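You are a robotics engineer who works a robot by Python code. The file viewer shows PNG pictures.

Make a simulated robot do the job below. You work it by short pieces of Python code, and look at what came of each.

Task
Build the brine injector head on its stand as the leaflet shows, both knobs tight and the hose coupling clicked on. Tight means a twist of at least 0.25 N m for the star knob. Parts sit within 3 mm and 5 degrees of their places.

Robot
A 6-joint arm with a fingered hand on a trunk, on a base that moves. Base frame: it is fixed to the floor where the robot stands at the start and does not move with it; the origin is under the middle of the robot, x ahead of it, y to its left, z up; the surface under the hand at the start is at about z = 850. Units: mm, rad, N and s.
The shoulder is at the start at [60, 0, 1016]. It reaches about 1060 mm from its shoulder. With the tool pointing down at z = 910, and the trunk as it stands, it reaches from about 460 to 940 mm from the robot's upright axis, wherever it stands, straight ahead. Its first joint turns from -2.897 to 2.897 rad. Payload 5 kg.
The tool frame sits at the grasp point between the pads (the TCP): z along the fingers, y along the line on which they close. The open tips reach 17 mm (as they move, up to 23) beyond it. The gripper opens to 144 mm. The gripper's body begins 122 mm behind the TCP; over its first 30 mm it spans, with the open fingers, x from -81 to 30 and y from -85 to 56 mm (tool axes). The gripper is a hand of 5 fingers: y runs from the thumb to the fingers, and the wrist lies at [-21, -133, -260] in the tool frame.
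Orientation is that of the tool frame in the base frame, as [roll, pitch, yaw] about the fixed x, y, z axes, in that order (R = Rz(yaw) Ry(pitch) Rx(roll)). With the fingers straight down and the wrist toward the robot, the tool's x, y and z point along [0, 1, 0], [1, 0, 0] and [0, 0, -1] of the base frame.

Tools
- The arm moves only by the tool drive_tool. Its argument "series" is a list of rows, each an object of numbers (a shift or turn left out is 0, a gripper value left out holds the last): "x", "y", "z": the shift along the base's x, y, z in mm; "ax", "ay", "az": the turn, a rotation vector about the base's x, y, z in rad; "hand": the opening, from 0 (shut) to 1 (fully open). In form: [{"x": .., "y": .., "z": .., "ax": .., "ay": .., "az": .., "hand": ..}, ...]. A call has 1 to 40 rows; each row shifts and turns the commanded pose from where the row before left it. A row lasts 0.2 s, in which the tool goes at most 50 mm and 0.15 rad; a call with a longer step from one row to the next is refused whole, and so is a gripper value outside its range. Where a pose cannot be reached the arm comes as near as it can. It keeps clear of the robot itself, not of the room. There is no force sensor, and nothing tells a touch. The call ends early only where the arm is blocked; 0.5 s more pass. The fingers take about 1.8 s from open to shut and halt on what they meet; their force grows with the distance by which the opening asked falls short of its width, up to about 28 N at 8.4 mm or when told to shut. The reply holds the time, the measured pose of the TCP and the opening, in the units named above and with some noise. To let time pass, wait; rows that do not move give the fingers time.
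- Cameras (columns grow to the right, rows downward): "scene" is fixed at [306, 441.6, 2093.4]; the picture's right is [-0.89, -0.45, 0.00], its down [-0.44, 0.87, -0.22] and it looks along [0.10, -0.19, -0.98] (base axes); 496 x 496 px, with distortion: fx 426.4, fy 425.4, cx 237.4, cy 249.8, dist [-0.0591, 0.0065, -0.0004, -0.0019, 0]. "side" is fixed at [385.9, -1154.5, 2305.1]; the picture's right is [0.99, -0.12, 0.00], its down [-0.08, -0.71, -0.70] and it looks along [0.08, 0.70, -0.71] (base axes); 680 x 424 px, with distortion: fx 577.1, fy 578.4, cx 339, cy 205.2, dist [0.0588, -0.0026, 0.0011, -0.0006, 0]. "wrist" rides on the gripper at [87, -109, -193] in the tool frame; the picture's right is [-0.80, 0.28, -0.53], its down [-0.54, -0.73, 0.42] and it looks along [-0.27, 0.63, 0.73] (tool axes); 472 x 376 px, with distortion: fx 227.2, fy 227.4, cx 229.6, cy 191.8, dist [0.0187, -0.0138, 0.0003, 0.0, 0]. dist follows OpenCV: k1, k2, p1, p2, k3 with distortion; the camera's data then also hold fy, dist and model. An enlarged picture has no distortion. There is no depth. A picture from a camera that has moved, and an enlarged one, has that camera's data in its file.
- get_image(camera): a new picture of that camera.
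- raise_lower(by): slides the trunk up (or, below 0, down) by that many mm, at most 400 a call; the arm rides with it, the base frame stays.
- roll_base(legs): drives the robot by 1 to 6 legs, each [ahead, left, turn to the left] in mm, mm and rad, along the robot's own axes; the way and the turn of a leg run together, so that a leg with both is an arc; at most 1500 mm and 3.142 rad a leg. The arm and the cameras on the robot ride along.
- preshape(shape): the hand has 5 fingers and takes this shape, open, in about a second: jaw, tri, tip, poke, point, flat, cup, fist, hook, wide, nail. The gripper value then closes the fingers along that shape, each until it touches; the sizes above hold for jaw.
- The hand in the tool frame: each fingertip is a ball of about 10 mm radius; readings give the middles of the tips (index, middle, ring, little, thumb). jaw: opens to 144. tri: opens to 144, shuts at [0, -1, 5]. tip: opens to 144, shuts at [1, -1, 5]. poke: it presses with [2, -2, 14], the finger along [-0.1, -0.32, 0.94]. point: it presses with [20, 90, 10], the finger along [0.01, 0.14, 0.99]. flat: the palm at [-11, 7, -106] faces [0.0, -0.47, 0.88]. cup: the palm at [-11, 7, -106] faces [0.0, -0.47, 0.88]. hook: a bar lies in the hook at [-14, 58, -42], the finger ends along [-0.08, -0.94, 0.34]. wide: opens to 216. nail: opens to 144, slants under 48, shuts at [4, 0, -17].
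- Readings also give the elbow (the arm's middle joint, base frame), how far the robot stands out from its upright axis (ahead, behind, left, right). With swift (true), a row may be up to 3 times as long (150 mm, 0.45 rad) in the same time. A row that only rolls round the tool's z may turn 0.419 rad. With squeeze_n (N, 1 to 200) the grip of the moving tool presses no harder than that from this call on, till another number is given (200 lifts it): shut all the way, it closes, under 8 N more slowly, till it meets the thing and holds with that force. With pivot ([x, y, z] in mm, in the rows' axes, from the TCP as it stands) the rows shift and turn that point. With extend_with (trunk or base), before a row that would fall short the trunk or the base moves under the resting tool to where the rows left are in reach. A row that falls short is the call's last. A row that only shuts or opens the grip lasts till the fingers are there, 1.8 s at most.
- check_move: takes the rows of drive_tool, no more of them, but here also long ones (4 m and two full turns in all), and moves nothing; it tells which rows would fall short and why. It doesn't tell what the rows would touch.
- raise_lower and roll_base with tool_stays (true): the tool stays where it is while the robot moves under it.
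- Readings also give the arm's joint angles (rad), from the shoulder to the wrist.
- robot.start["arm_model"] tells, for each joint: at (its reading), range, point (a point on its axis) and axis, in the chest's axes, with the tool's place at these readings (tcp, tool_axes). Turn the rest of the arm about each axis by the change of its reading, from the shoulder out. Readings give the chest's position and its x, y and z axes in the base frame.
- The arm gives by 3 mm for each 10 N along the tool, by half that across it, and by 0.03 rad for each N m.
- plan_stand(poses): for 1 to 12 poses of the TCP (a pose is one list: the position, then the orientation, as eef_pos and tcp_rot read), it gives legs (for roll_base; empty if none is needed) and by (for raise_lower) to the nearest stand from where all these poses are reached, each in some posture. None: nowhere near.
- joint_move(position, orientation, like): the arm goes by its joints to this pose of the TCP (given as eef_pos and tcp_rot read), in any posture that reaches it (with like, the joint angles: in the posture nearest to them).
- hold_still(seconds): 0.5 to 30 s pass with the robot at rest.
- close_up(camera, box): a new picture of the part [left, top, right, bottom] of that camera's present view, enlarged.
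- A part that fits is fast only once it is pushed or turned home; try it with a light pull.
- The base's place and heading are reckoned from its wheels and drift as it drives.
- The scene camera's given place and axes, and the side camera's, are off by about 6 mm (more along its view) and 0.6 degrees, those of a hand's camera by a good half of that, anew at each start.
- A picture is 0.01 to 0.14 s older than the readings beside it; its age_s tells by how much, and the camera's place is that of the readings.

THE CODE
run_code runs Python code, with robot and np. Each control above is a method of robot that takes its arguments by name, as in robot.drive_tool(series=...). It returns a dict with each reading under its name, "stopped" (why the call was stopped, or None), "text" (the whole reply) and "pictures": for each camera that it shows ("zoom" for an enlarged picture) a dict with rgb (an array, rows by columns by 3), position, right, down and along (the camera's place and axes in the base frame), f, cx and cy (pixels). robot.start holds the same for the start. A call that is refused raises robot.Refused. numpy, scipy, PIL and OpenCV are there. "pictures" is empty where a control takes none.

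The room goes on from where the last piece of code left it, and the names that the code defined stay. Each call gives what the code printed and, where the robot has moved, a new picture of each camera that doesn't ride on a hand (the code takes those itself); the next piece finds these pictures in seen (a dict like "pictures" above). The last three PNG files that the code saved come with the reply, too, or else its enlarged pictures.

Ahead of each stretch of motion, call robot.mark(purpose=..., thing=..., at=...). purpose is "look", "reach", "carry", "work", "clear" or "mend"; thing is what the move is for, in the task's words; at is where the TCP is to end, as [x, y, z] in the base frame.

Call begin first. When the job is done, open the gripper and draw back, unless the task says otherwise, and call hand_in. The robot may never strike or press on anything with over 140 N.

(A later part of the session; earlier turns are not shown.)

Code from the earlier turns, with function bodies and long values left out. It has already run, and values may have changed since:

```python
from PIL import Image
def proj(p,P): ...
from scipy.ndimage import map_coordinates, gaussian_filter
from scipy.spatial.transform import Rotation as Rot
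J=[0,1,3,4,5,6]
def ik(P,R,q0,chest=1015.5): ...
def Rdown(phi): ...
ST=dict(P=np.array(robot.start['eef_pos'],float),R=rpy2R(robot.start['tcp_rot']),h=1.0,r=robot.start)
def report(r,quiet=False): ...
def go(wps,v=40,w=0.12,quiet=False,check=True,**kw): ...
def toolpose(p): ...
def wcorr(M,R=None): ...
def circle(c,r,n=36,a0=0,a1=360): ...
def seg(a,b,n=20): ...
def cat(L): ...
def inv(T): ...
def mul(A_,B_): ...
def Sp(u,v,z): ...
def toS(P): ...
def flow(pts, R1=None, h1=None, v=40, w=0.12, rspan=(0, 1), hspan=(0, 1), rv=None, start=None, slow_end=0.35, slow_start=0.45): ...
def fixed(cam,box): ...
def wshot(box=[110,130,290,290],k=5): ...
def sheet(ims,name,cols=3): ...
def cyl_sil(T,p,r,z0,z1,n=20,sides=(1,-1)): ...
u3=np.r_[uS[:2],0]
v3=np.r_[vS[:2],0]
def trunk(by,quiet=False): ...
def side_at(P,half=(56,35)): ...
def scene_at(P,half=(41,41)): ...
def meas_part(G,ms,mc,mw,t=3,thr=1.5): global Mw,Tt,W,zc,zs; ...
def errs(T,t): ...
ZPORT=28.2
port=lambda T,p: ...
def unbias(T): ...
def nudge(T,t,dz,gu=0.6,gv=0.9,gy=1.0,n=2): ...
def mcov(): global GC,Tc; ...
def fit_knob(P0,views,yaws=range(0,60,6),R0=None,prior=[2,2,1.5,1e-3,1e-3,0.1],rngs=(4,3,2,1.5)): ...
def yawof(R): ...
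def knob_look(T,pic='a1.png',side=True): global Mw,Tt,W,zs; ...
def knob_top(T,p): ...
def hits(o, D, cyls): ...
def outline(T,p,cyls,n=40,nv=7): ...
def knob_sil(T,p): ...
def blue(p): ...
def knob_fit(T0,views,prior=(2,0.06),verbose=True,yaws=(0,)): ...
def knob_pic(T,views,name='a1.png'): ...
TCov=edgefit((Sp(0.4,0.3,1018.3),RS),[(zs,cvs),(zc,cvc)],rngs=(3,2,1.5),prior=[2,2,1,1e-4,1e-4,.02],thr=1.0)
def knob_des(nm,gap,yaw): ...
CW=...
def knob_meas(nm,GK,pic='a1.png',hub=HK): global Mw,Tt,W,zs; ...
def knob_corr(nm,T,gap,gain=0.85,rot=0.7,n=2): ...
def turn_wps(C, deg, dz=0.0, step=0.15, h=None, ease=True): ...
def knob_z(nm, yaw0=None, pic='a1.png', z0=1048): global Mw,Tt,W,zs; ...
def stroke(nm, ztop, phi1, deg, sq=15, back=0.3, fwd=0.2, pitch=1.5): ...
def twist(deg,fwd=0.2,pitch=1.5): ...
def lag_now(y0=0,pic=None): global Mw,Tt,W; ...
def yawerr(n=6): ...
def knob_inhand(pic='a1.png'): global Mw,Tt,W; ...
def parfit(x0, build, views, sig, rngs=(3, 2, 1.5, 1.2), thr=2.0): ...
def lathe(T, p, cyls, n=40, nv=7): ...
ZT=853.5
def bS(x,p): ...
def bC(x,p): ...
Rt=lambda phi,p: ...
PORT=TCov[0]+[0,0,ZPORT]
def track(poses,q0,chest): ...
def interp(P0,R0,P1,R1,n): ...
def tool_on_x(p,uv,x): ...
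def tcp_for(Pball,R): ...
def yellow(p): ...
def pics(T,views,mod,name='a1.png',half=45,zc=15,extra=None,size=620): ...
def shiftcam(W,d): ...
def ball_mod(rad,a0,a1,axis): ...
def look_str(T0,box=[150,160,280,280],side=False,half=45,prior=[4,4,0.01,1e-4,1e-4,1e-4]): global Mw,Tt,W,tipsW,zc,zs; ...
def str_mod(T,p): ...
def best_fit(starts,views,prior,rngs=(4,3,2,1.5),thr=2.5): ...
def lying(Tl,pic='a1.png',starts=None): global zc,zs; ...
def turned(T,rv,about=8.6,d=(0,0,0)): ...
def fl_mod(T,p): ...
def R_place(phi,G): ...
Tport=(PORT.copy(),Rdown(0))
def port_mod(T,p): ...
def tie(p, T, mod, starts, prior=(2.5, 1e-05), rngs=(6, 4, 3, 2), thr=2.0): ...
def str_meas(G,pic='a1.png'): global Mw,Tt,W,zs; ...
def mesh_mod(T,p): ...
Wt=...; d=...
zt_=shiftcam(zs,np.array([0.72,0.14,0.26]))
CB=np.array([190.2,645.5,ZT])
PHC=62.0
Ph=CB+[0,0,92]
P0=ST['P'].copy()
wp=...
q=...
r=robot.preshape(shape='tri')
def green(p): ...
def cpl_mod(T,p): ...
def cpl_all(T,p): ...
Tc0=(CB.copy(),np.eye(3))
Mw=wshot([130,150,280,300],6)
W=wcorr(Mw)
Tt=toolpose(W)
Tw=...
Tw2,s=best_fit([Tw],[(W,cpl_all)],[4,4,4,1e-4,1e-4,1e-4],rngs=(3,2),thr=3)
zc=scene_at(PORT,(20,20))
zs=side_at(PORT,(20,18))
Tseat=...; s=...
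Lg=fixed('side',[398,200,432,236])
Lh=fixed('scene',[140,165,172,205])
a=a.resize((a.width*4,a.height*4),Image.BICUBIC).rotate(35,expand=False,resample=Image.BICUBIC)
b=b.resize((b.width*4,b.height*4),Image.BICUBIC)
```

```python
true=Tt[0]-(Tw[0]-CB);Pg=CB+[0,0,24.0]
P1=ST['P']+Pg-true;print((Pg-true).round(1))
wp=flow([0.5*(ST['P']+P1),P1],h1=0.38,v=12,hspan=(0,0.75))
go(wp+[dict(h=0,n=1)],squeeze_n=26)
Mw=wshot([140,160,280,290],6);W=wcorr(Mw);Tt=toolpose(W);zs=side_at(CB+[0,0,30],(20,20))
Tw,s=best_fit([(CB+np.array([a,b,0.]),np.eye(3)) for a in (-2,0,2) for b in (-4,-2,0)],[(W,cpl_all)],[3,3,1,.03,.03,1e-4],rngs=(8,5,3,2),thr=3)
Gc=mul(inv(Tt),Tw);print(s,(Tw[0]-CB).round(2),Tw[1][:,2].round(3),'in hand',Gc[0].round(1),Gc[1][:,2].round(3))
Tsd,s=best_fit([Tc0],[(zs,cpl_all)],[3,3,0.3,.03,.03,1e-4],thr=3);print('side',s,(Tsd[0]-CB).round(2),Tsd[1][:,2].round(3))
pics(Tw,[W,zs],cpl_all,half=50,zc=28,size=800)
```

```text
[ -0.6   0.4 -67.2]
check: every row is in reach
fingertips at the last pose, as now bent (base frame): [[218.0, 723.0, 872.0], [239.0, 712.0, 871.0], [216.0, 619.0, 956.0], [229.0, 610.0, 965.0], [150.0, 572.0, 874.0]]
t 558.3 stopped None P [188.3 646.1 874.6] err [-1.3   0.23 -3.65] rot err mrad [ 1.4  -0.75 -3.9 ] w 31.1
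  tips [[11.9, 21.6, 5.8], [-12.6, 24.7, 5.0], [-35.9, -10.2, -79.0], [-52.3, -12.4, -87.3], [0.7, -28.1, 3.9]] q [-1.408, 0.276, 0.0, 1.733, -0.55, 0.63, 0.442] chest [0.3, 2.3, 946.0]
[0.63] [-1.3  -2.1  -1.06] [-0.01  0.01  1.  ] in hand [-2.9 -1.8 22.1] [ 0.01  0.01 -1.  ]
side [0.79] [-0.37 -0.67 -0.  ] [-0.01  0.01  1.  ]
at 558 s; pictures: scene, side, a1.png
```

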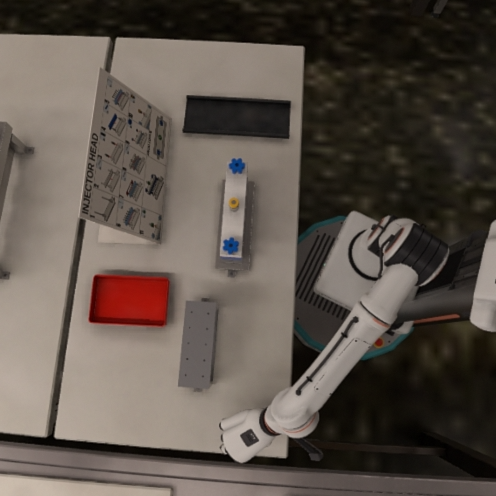

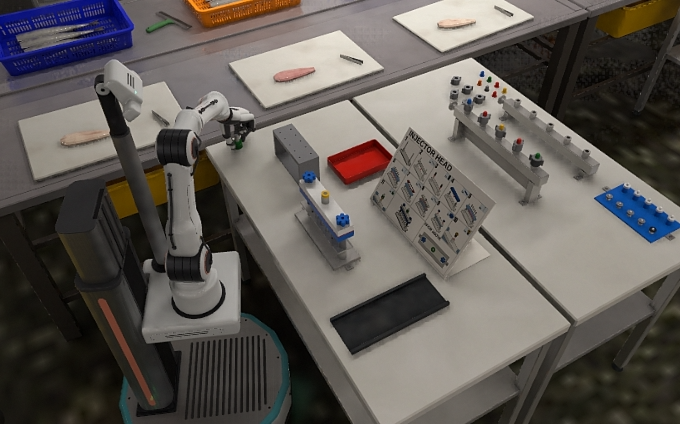

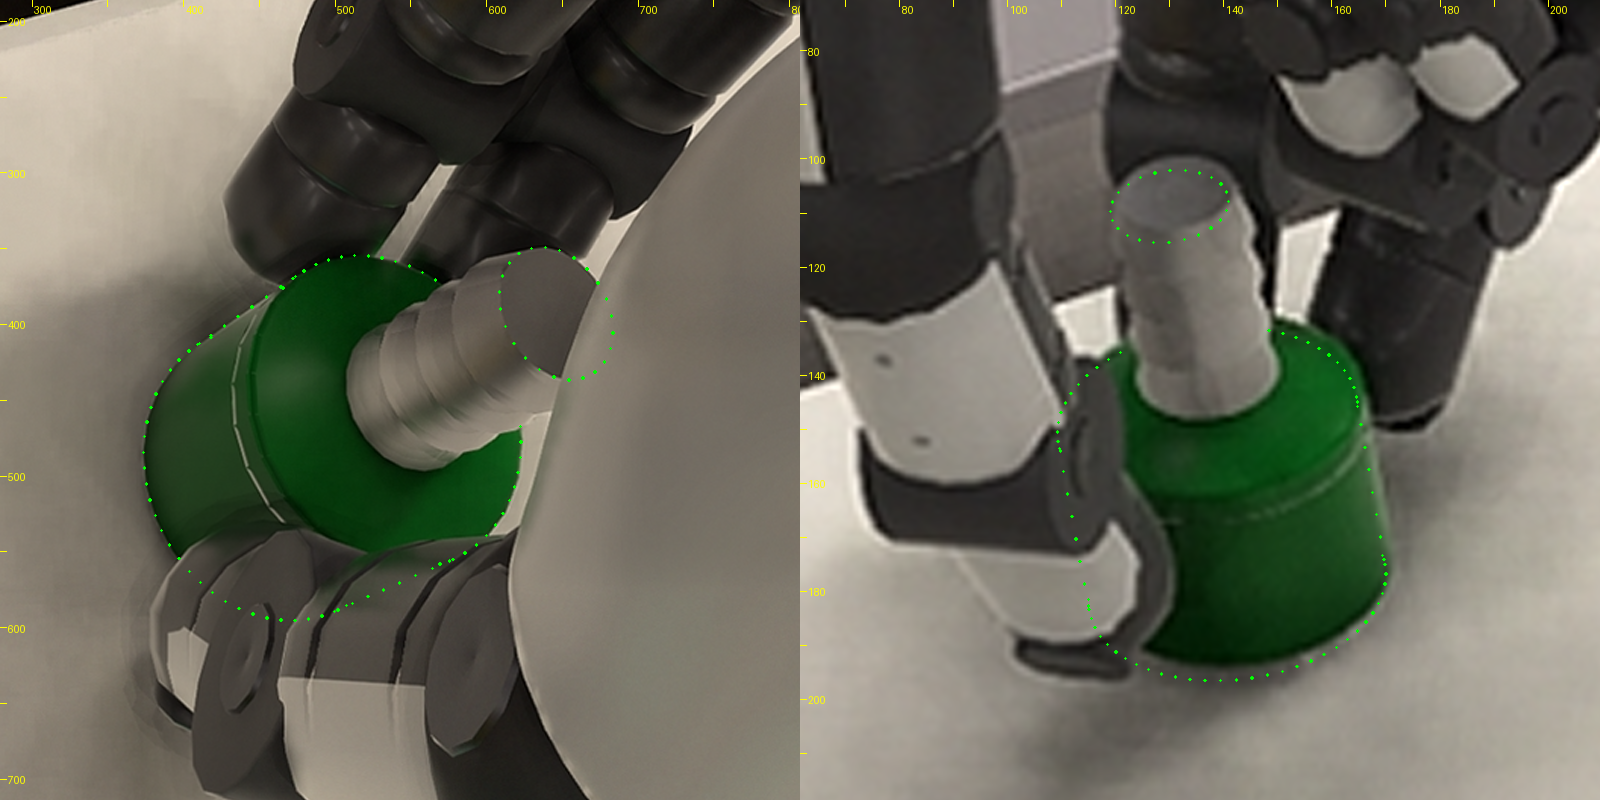

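```python
PORTm=PORT+[-0.6,-0.4,0];AIM=PORTm+0.4*(Tseat[0]-PORTm);AIM[2]=PORT[2]
R4=Rdown(45);a=R4@Gc[1][:,2];R4=Rot.from_rotvec(np.cross(a,[0,0,1.])).as_matrix()@R4
P4=AIM+[0,0,9+12]-R4@Gc[0]-np.array([0.6,-0.8,-1.0])
P0=ST['P'].copy()
wp=flow([P0+[0,0,35],Sp(500,-76,1010),Sp(280,-55,1115),Sp(70,-8,1122),P4],R1=R4,v=38,rspan=(0.1,0.9))
for w_ in wp: print(toS(w_['P']+w_['R']@Gc[0]).round(0),end=' ')
robot.mark(purpose='carry',thing='hose coupling onto the port',at=(P4-[0,0,35]).tolist())
go(wp)
Mw=wshot([100,150,280,320],5);W=wcorr(Mw);Tt=toolpose(W);Tp=mul(Tt,Gc)
zs=side_at(PORT+[0,0,25],(28,26))
pics(Tp,[W,zs],cpl_all,half=70,zc=0,extra=np.vstack([Tport[0]+circle((0,0,ZPORT),12.9,36)[0]@Tport[1].T,Tseat[0]+circle((0,0,0),12.45,36)[0]@Tseat[1].T]),size=900)
```

```text
[581. -76. 872.] [566. -76. 905.] [544. -76. 935.] [518. -75. 960.] [490. -74. 982.] [ 459.  -72. 1002.] [ 427.  -69. 1020.] [ 395.  -66. 1036.] [ 362.  -63. 1052.] [ 328.  -59. 1065.] [ 294.  -54. 1076.] [ 259.  -49. 1085.] [ 224.  -43. 1092.] [ 189.  -35. 1095.] [ 153.  -28. 1097.] [ 117.  -20. 1096.] [  82.  -13. 1092.] [  47.   -7. 1085.] [  12.   -2. 1074.] [   1.   -0. 1069.] check: every row is in reach
fingertips at the last pose, as now bent (base frame): [[492.0, 160.0, 1084.0], [511.0, 146.0, 1084.0], [504.0, 103.0, 1168.0], [513.0, 90.0, 1175.0], [465.0, 117.0, 1085.0]]
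t 563.0 stopped None P [ 485.1  135.6 1091.5] err [-0.07 -2.48  0.57] rot err mrad [ 0.62  0.17 -2.27] w 26.1
  tips [[12.3, 18.7, 4.8], [-11.5, 22.6, 4.8], [-36.3, -5.9, -92.9], [-51.7, -7.4, -100.1], [1.3, -24.1, 3.8]] q [-0.063, -0.283, 0.0, 1.817, 0.089, 1.344, -1.189] chest [-0.3, 1.2, 945.4]
at 563 s; pictures: scene, side, a1.png
```

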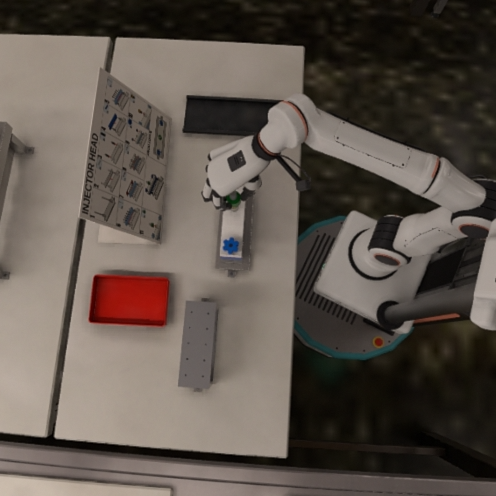

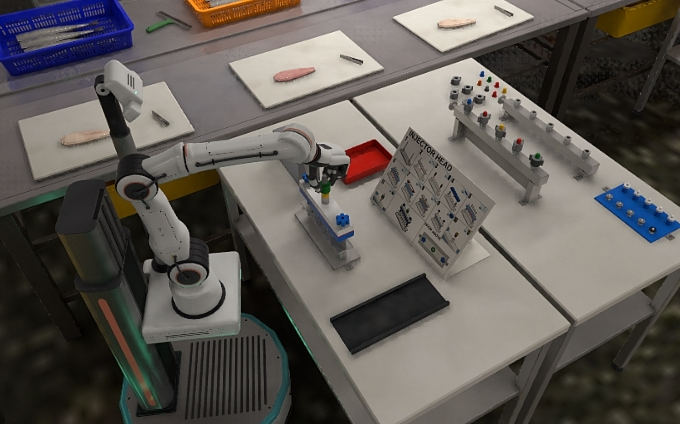

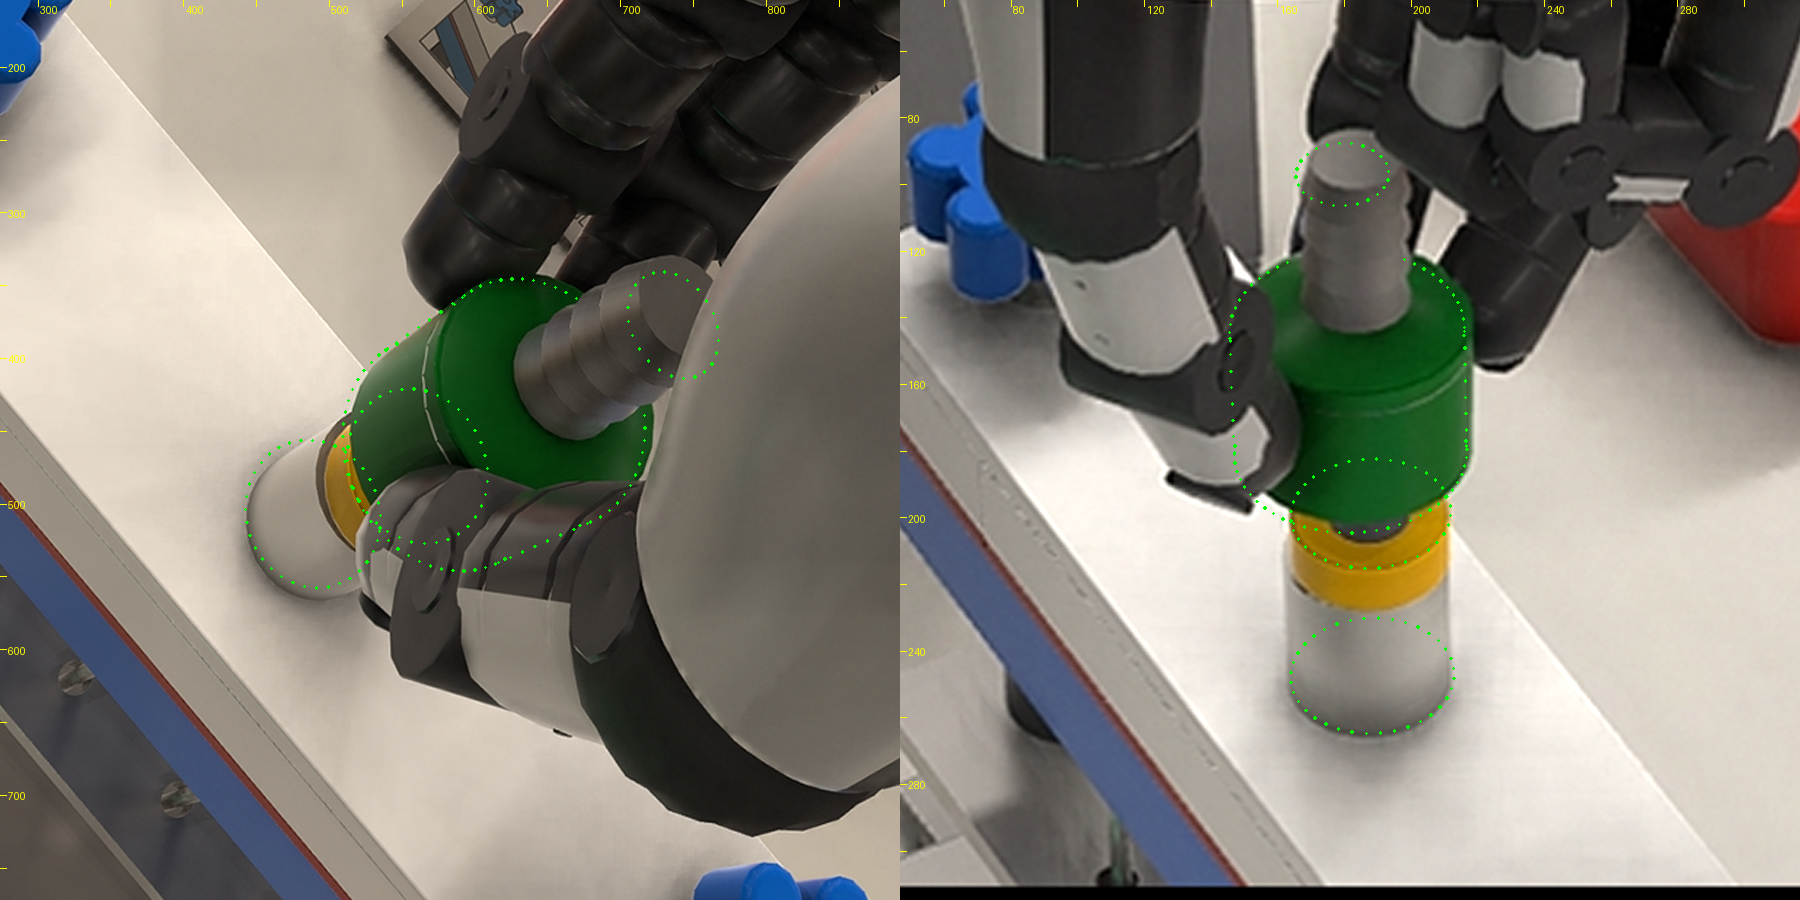

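```python
Pm=CW['L'][0];print(Pm.min(0),Pm.max(0),len(Pm),np.unique(Pm[:,1].round(1))[:10],np.unique(Pm[:,2].round(1)));print(TCov[1].round(3))
def covw(T,p):
    hw=abs(CW['L'][0][:,1]).max()
    Pp,Tp_,vis=lathe((T[0]+T[1]@np.array([0,0,-ZPORT]),T[1]),p,[(12.9,0,ZPORT)],n=60,nv=10);Pp=Pp+[0,0,-ZPORT]
    E=cat([seg((-130,s*hw,0),(130,s*hw,0),60) for s in (1,-1)]+[(Pp[vis],Tp_[vis])])
    uv=proj(p,T[0]+E[0]@T[1].T).round().astype(int);H,Wd=p['rgb'].shape[:2];ok=(uv[:,0]>8)&(uv[:,1]>8)&(uv[:,0]<Wd-8)&(uv[:,1]<H-8)
    g=gaussian_filter(np.asarray(p['rgb'],float).mean(2),3);ok[ok]&=g[uv[ok,1],uv[ok,0]]>85
    return E[0][ok],E[1][ok]
TCm=(TCov[0]+[-0.6,-0.4,0],TCov[1])
def cpl_meas(G,pic='a1.png',zc_=0):
    global Mw,W,Tt,zs
    Mw=wshot([100,150,280,320],5);W0=wcorr(Mw);zs=side_at(PORT+[0,0,25],(28,26))
    M=covw(TCm,W0);W,d,s=tie(W0,TCm,M,[(0,0,0),(1,0,0),(-1,0,0),(0,1,0),(0,-1,0),(-1,-1,0),(1,-1,0)],prior=[1.5,1.5,0.8,1e-5,1e-5,1e-5]);print('wrist tie',d,s)
    Tt=toolpose(W);T0=mul(Tt,G);V=[(W,cpl_all),(zs,cpl_all)]
    T,s=best_fit([turned(T0,rv,about=17) for rv in ((0,0,0),(0.03,0,0),(-0.03,0,0),(0,0.03,0),(0,-0.03,0))],V,[2,2,2,.05,.05,1e-4],rngs=(5,3,2,1.5),thr=2)
    a=T[1][:,2];Gn=mul(inv(Tt),T)
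    print(s,'rim-port xyz',(T[0]-PORTm).round(2),'rim-aim',(T[0]-AIM)[:2].round(2),'tilt x,y deg',np.degrees(a[:2]).round(1),'in hand',Gn[0].round(1),np.degrees(Gn[1][:2,2]).round(1),'tool-cmd',(Tt[0]-ST['P']).round(1),'read-cmd',(toolpose(W0)[0]-ST['P']).round(1))
    if pic: pics(T,[W,zs],cpl_all,name=pic,half=62,zc=zc_,extra=TCm[0]+M[0]@TCm[1].T,size=900)
    return T,Gn
Tc,Gc=cpl_meas(Gc)
```

```text
[ 20.66 -28.     0.  ] [130.  28.   0.] 64 [-28.  -27.  -24.8 -22.7 -20.6 -18.5 -16.3 -14.2 -12.1  -9.9] [0.]
[[-0.39  0.92 -0.  ]
 [ 0.92  0.39 -0.  ]
 [-0.   -0.   -1.  ]]
wrist tie [-0.3   1.27  0.61] [0.81]
[0.45 0.79] rim-port xyz [-0.84 -0.84 23.51] rim-aim [-1.26 -0.36] tilt x,y deg [1.5 2.2] in hand [-3.8 -1.  22.5] [1.5 3. ] tool-cmd [-1.9 -1.1  1.9] read-cmd [-1.6 -2.3  1.3]
at 563 s; pictures: a1.png
```

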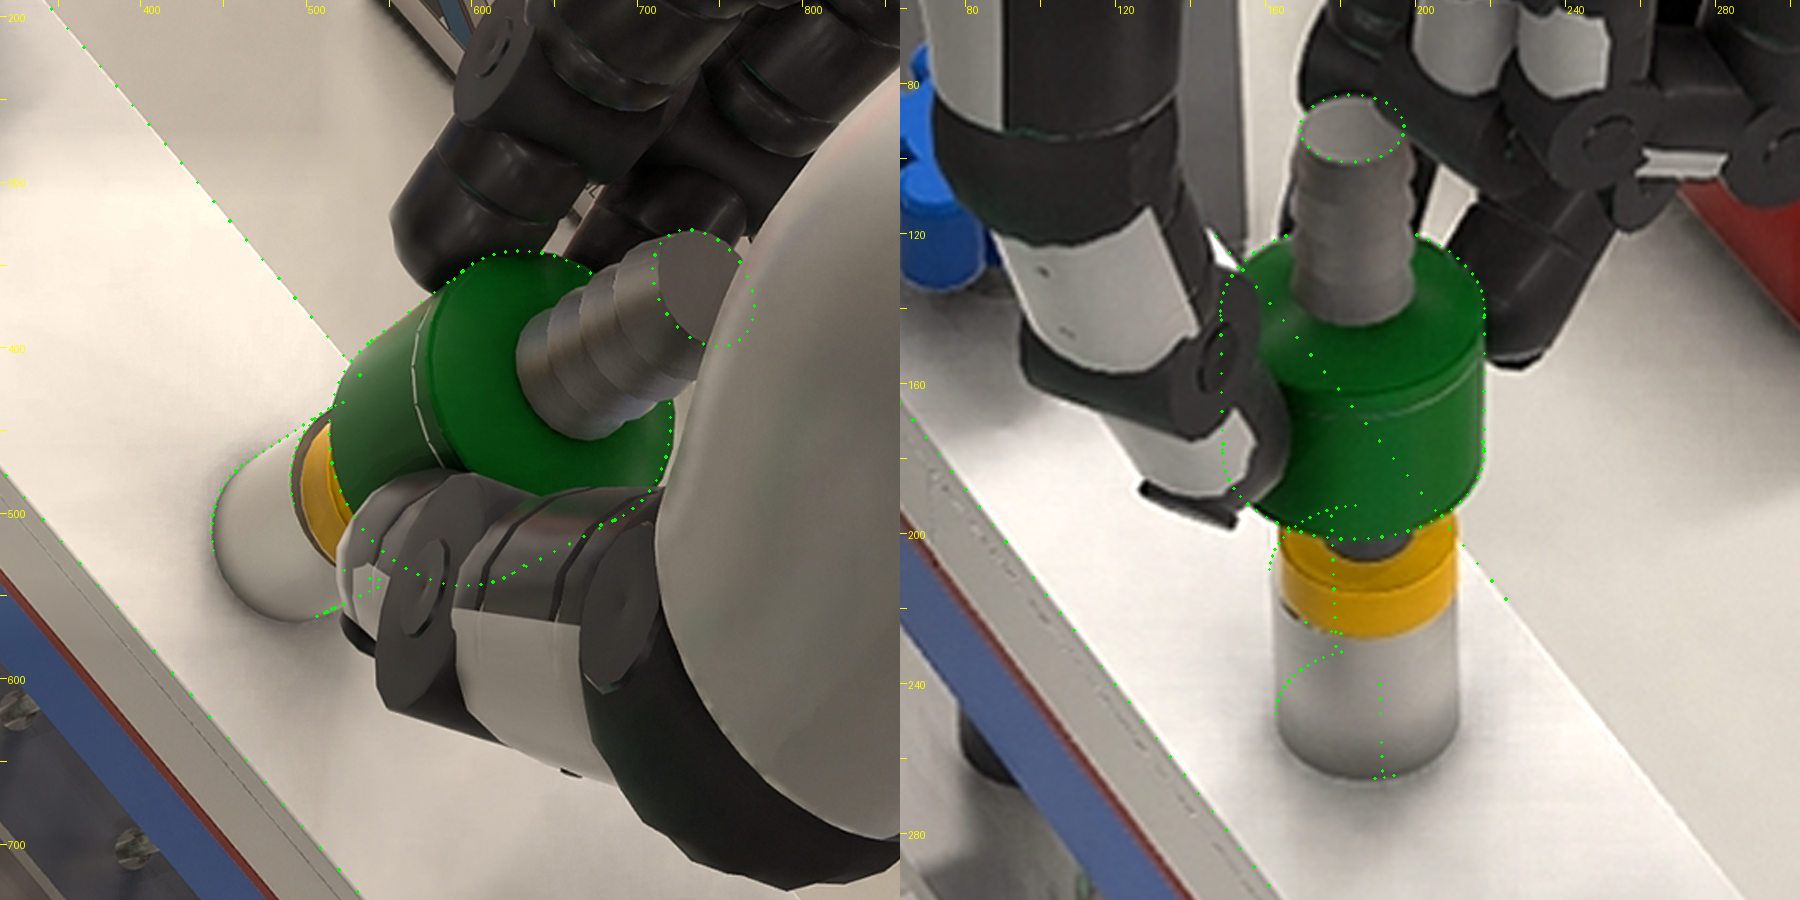

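```python
def cpl_corr(T,gap,gain=0.9,rot=1.0,n=2):
    d=AIM-T[0];d[:2]*=gain;d[2]+=gap
    Rd=Rot.from_rotvec(rot*np.cross(T[1][:,2],[0,0,1.])).as_matrix()
    go([dict(P=T[0]+d+Rd@(ST['P']-T[0]),R=Rd@ST['R'],n=n)],quiet=True)
cpl_corr(Tc,9+7,gain=0.8,n=3)
Tc,Gc=cpl_meas(Gc)
```

```text
wrist tie [-1.17  0.82  1.89] [0.92]
[0.49 0.69] rim-port xyz [ 1.23  0.29 14.87] rim-aim [0.8  0.77] tilt x,y deg [ 0.5 -0.4] in hand [-3.6 -0.9 22.6] [0.5 3.3] tool-cmd [-0.9 -0.4  0.7] read-cmd [ 0.3 -1.3 -1.2]
at 564 s; pictures: scene, side, a1.png
```

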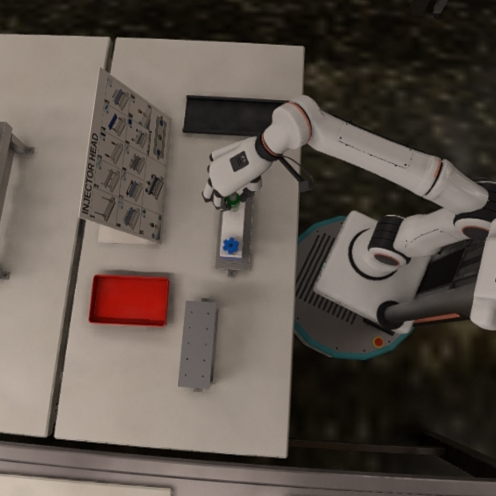

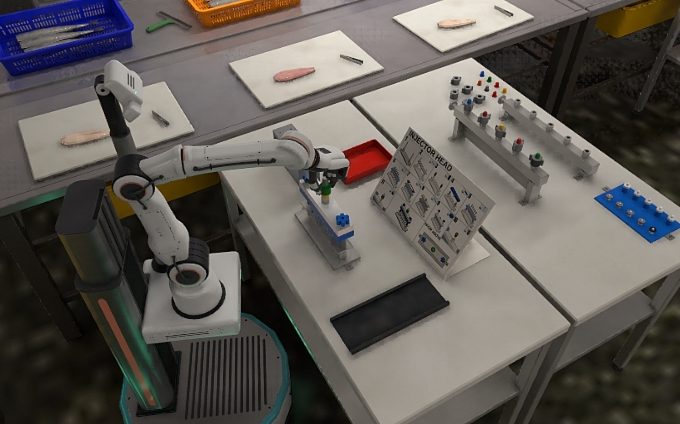

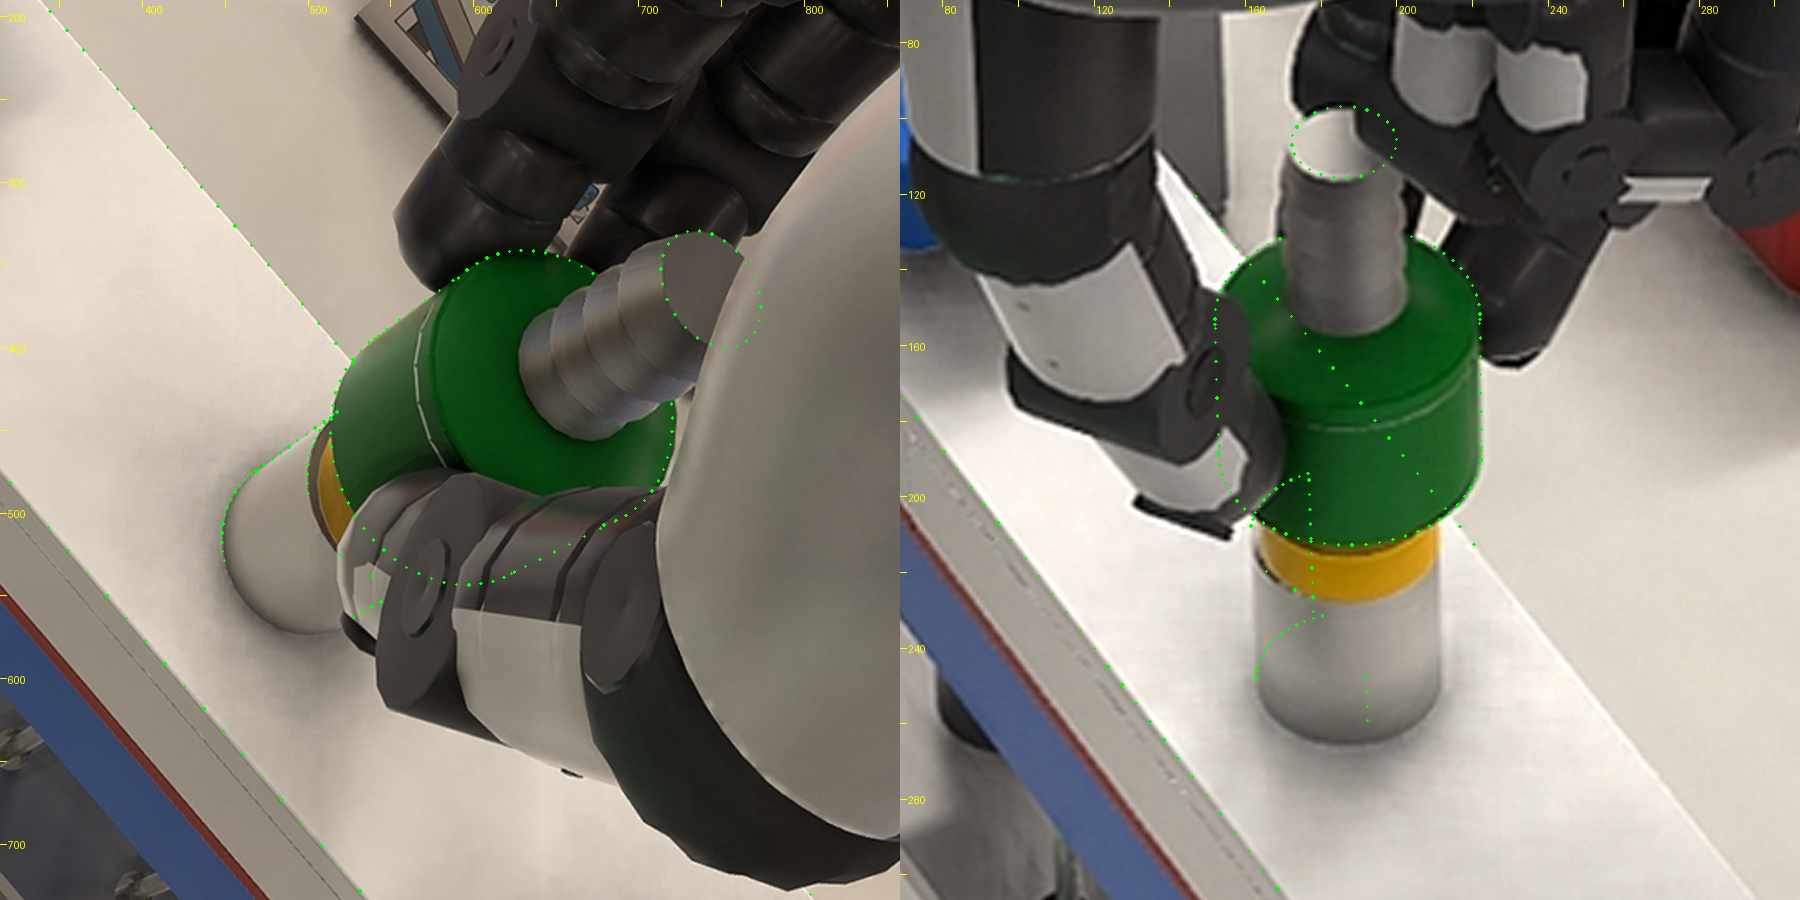

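```python
cpl_corr(Tc,9+3.5,gain=0.55,rot=0,n=1)
Tc,Gc=cpl_meas(Gc)
```

```text
wrist tie [-0.46  0.46  1.56] [0.89]
[0.35 0.79] rim-port xyz [ 1.56 -0.31 12.99] rim-aim [1.14 0.17] tilt x,y deg [-0.1 -0.2] in hand [-3.7 -1.  23. ] [1.2 2.9] tool-cmd [-0.  -0.6  1.7] read-cmd [ 0.4 -1.   0.1]
at 564 s; pictures: scene, side, a1.png
```

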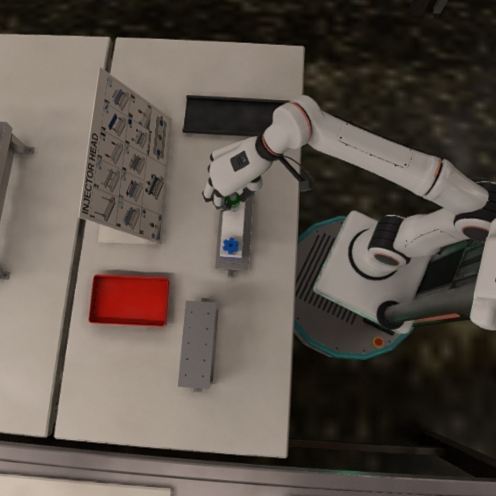

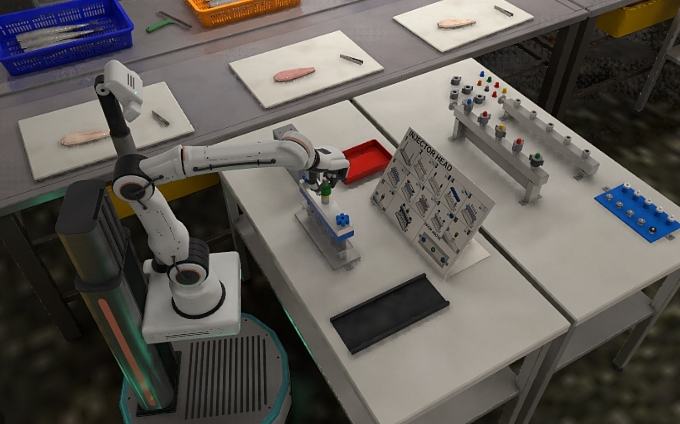

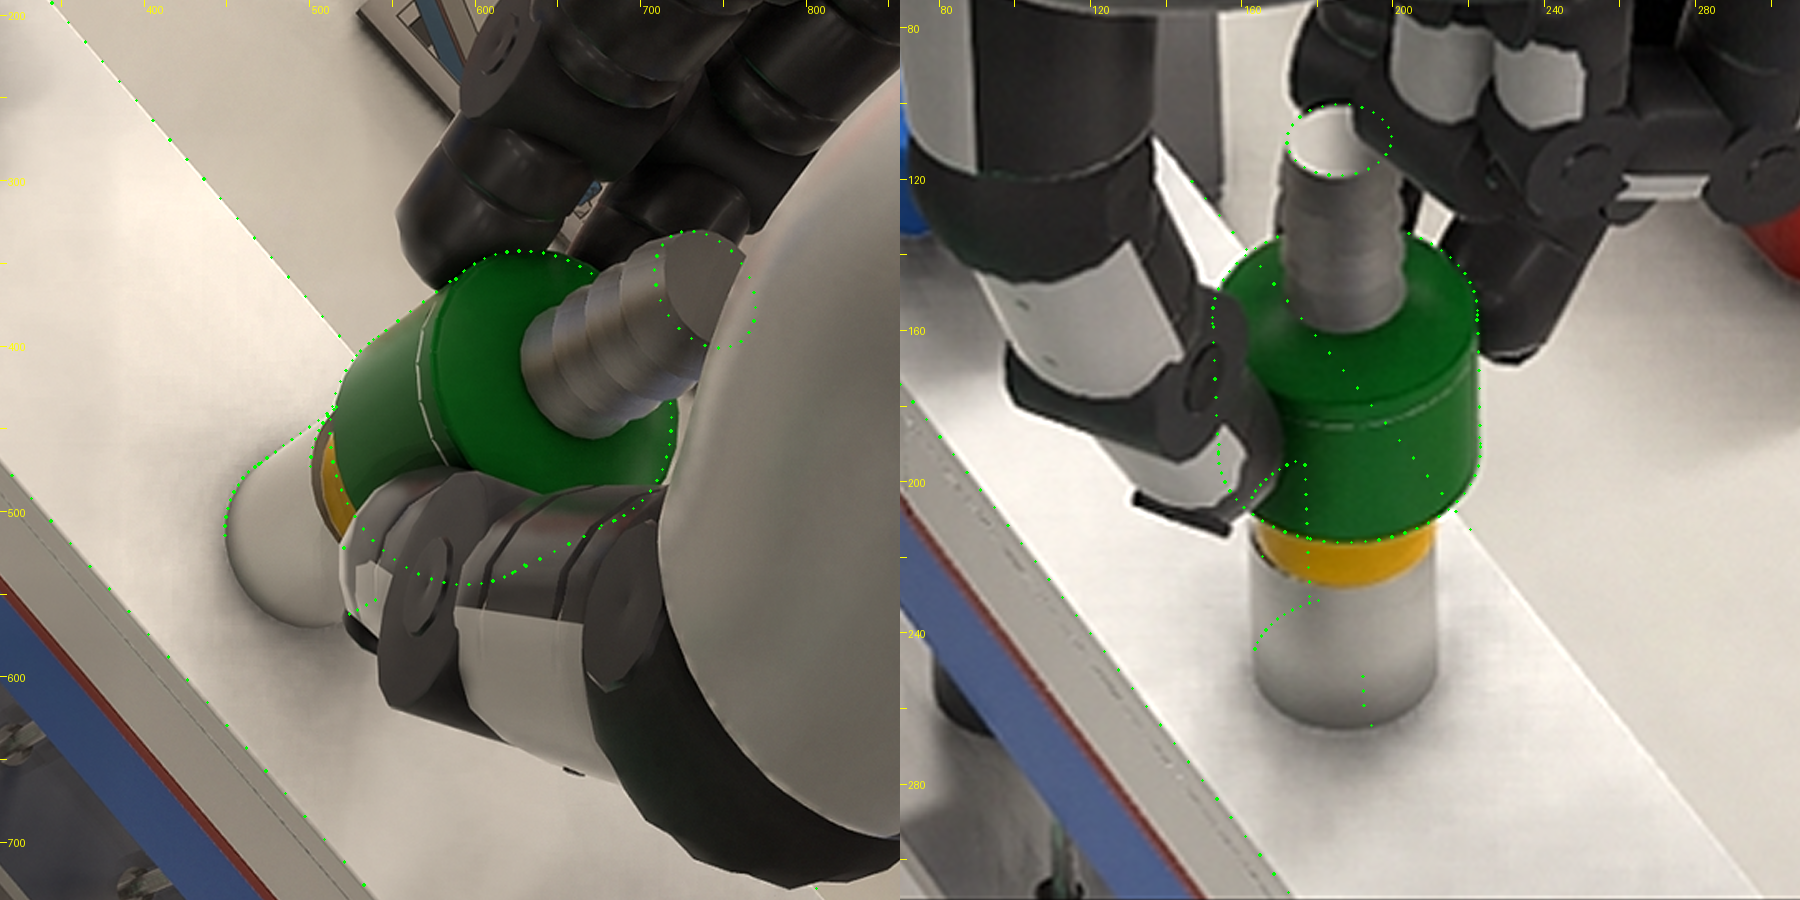

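```python
go([dict(P=ST['P']+[-0.9,0,-0.5],n=1)],quiet=True)
Tc,Gc=cpl_meas(Gc)
```

```text
wrist tie [-1.44  0.2  -0.14] [0.93]
[0.46 0.79] rim-port xyz [ 0.52 -0.23 12.5 ] rim-aim [0.1  0.25] tilt x,y deg [ 0.3 -0.5] in hand [-3.7 -0.8 22.4] [0.5 3.1] tool-cmd [-0.4 -0.5  1. ] read-cmd [ 1.  -0.7  1.2]
at 565 s; pictures: scene, side, a1.png
```

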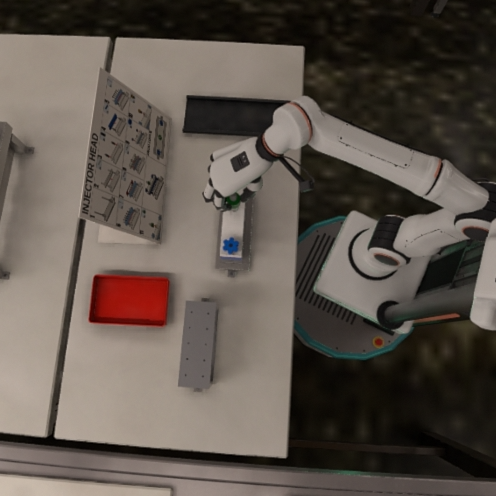

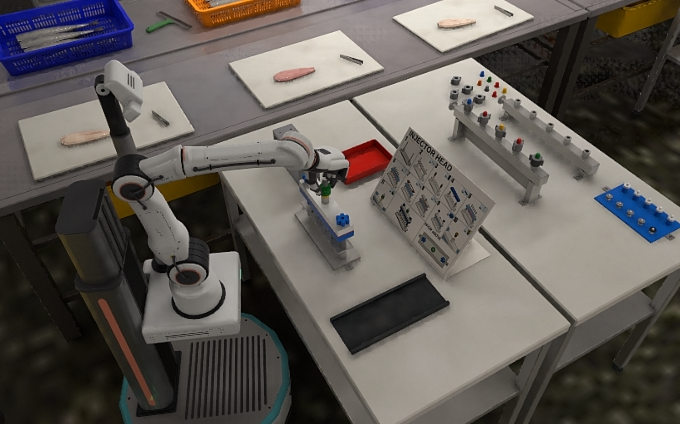

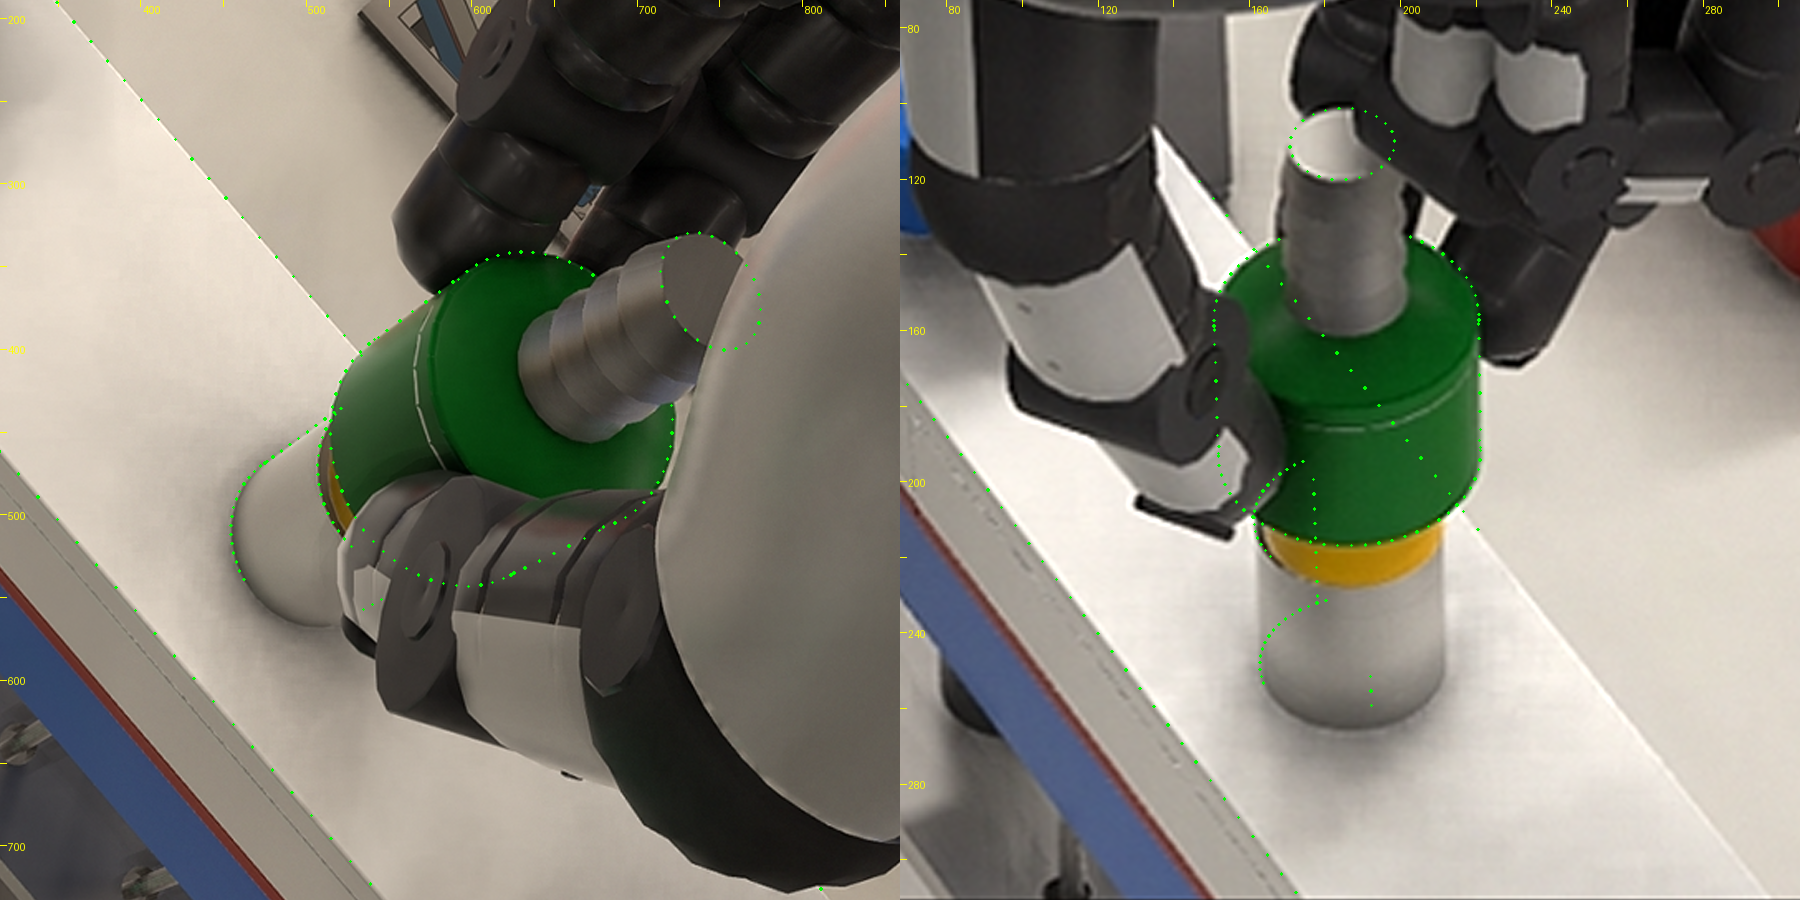

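```python
trunk(-8.0,quiet=True)
Tc,Gc=cpl_meas(Gc)
```

```text
wrist tie [-0.9   0.23  2.44] [0.91]
[0.47 0.73] rim-port xyz [-0.04 -1.33  5.44] rim-aim [-0.46 -0.85] tilt x,y deg [ 0.5 -0.5] in hand [-3.7 -1.1 22.2] [0.6 3.3] tool-cmd [-0.7 -1.5  1.8] read-cmd [ 0.2 -1.7 -0.7]
at 566 s; pictures: scene, side, a1.png
```

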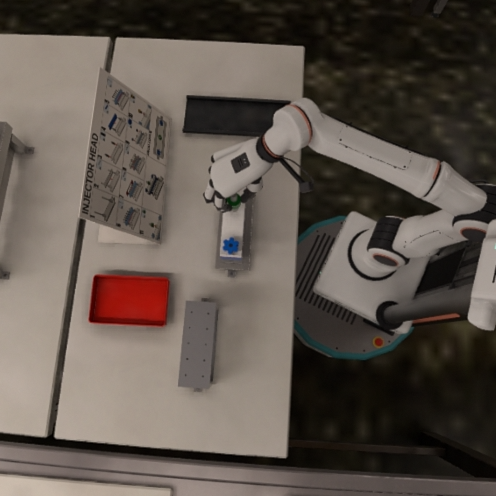

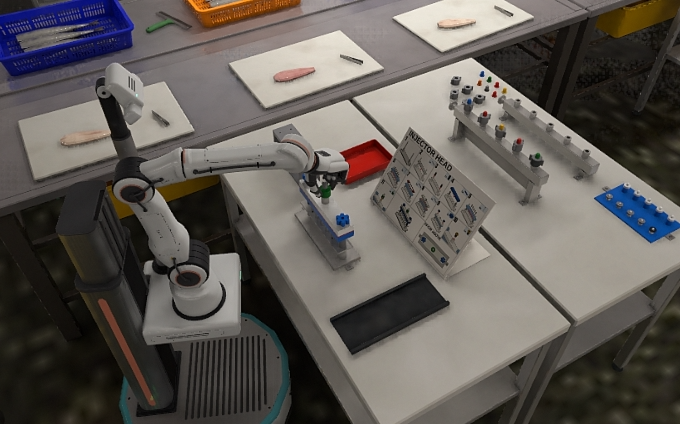

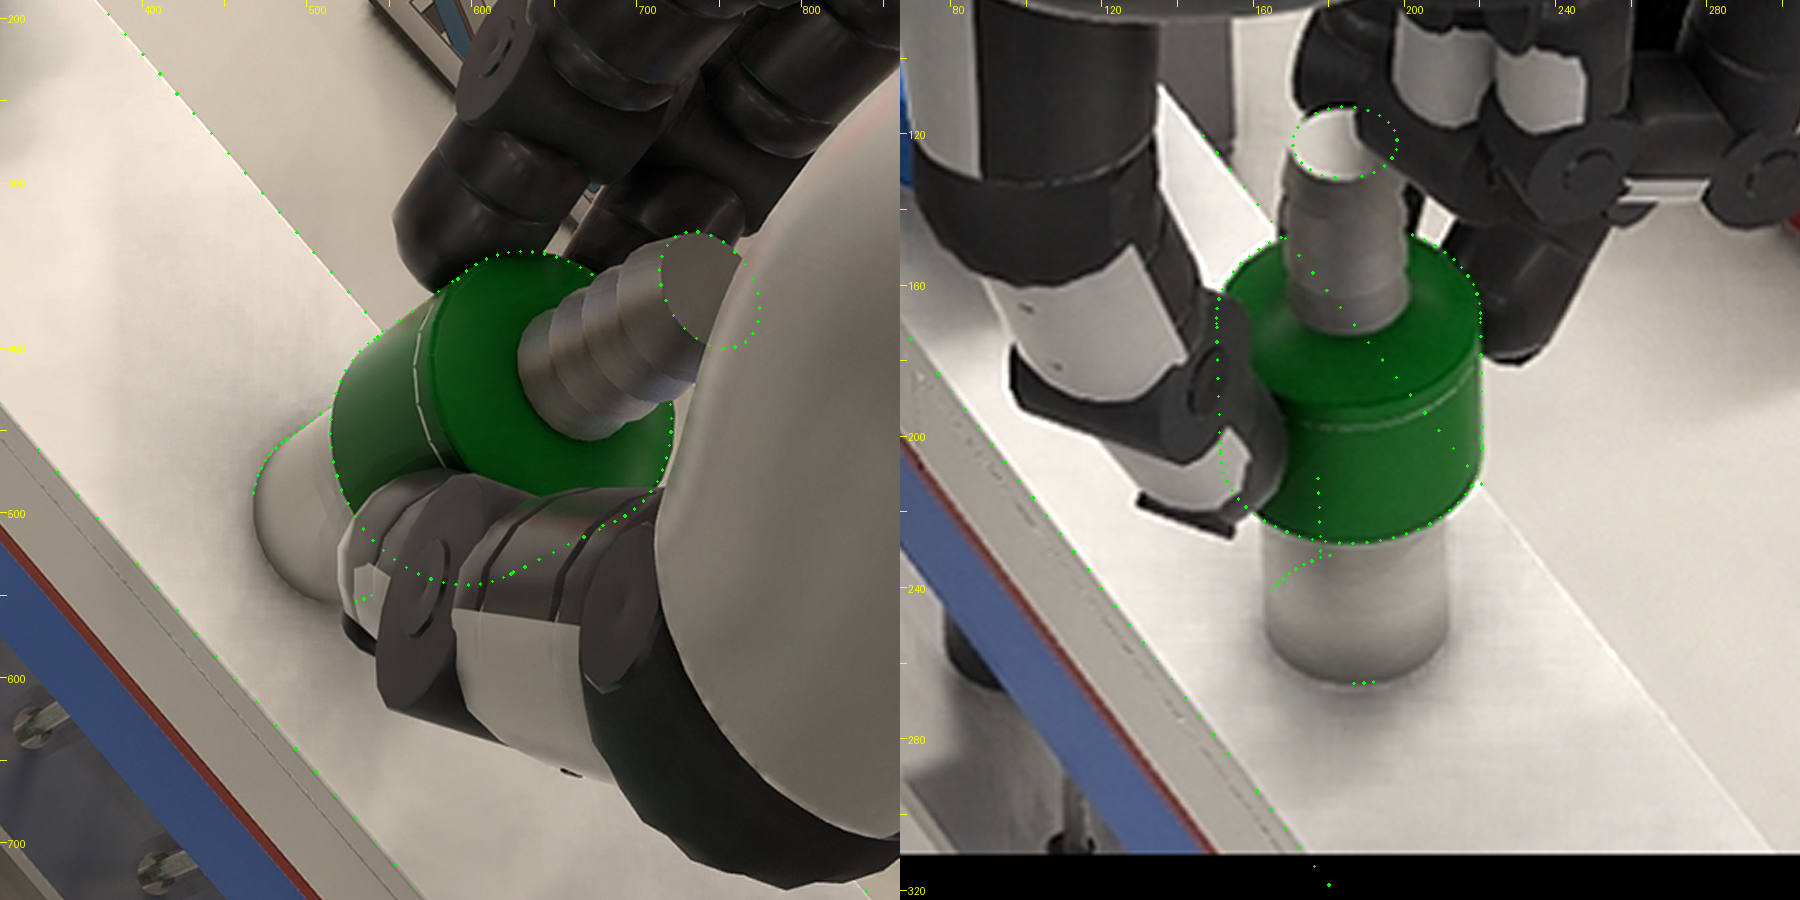

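```python
trunk(-11.0,quiet=True)
Tc,Gc=cpl_meas(Gc);print(ST['mP']-ST['P'],ST['r']['fingertips'])
```

```text
wrist tie [-0.84  0.09  1.69] [0.95]
[0.43 0.74] rim-port xyz [ 0.01 -1.03 -6.27] rim-aim [-0.41 -0.56] tilt x,y deg [ 0.9 -0.4] in hand [-4.  -1.  22.4] [0.3 3.6] tool-cmd [-1.  -1.   1.3] read-cmd [-0.1 -1.1 -0.4]
[-0.71 -1.34 -1.39] [[12.3, 18.7, 4.8], [-11.7, 24.2, 5.5], [-36.3, -5.9, -92.9], [-51.7, -7.4, -100.1], [-0.1, -23.7, 3.1]]
at 567 s; pictures: scene, side, a1.png
```

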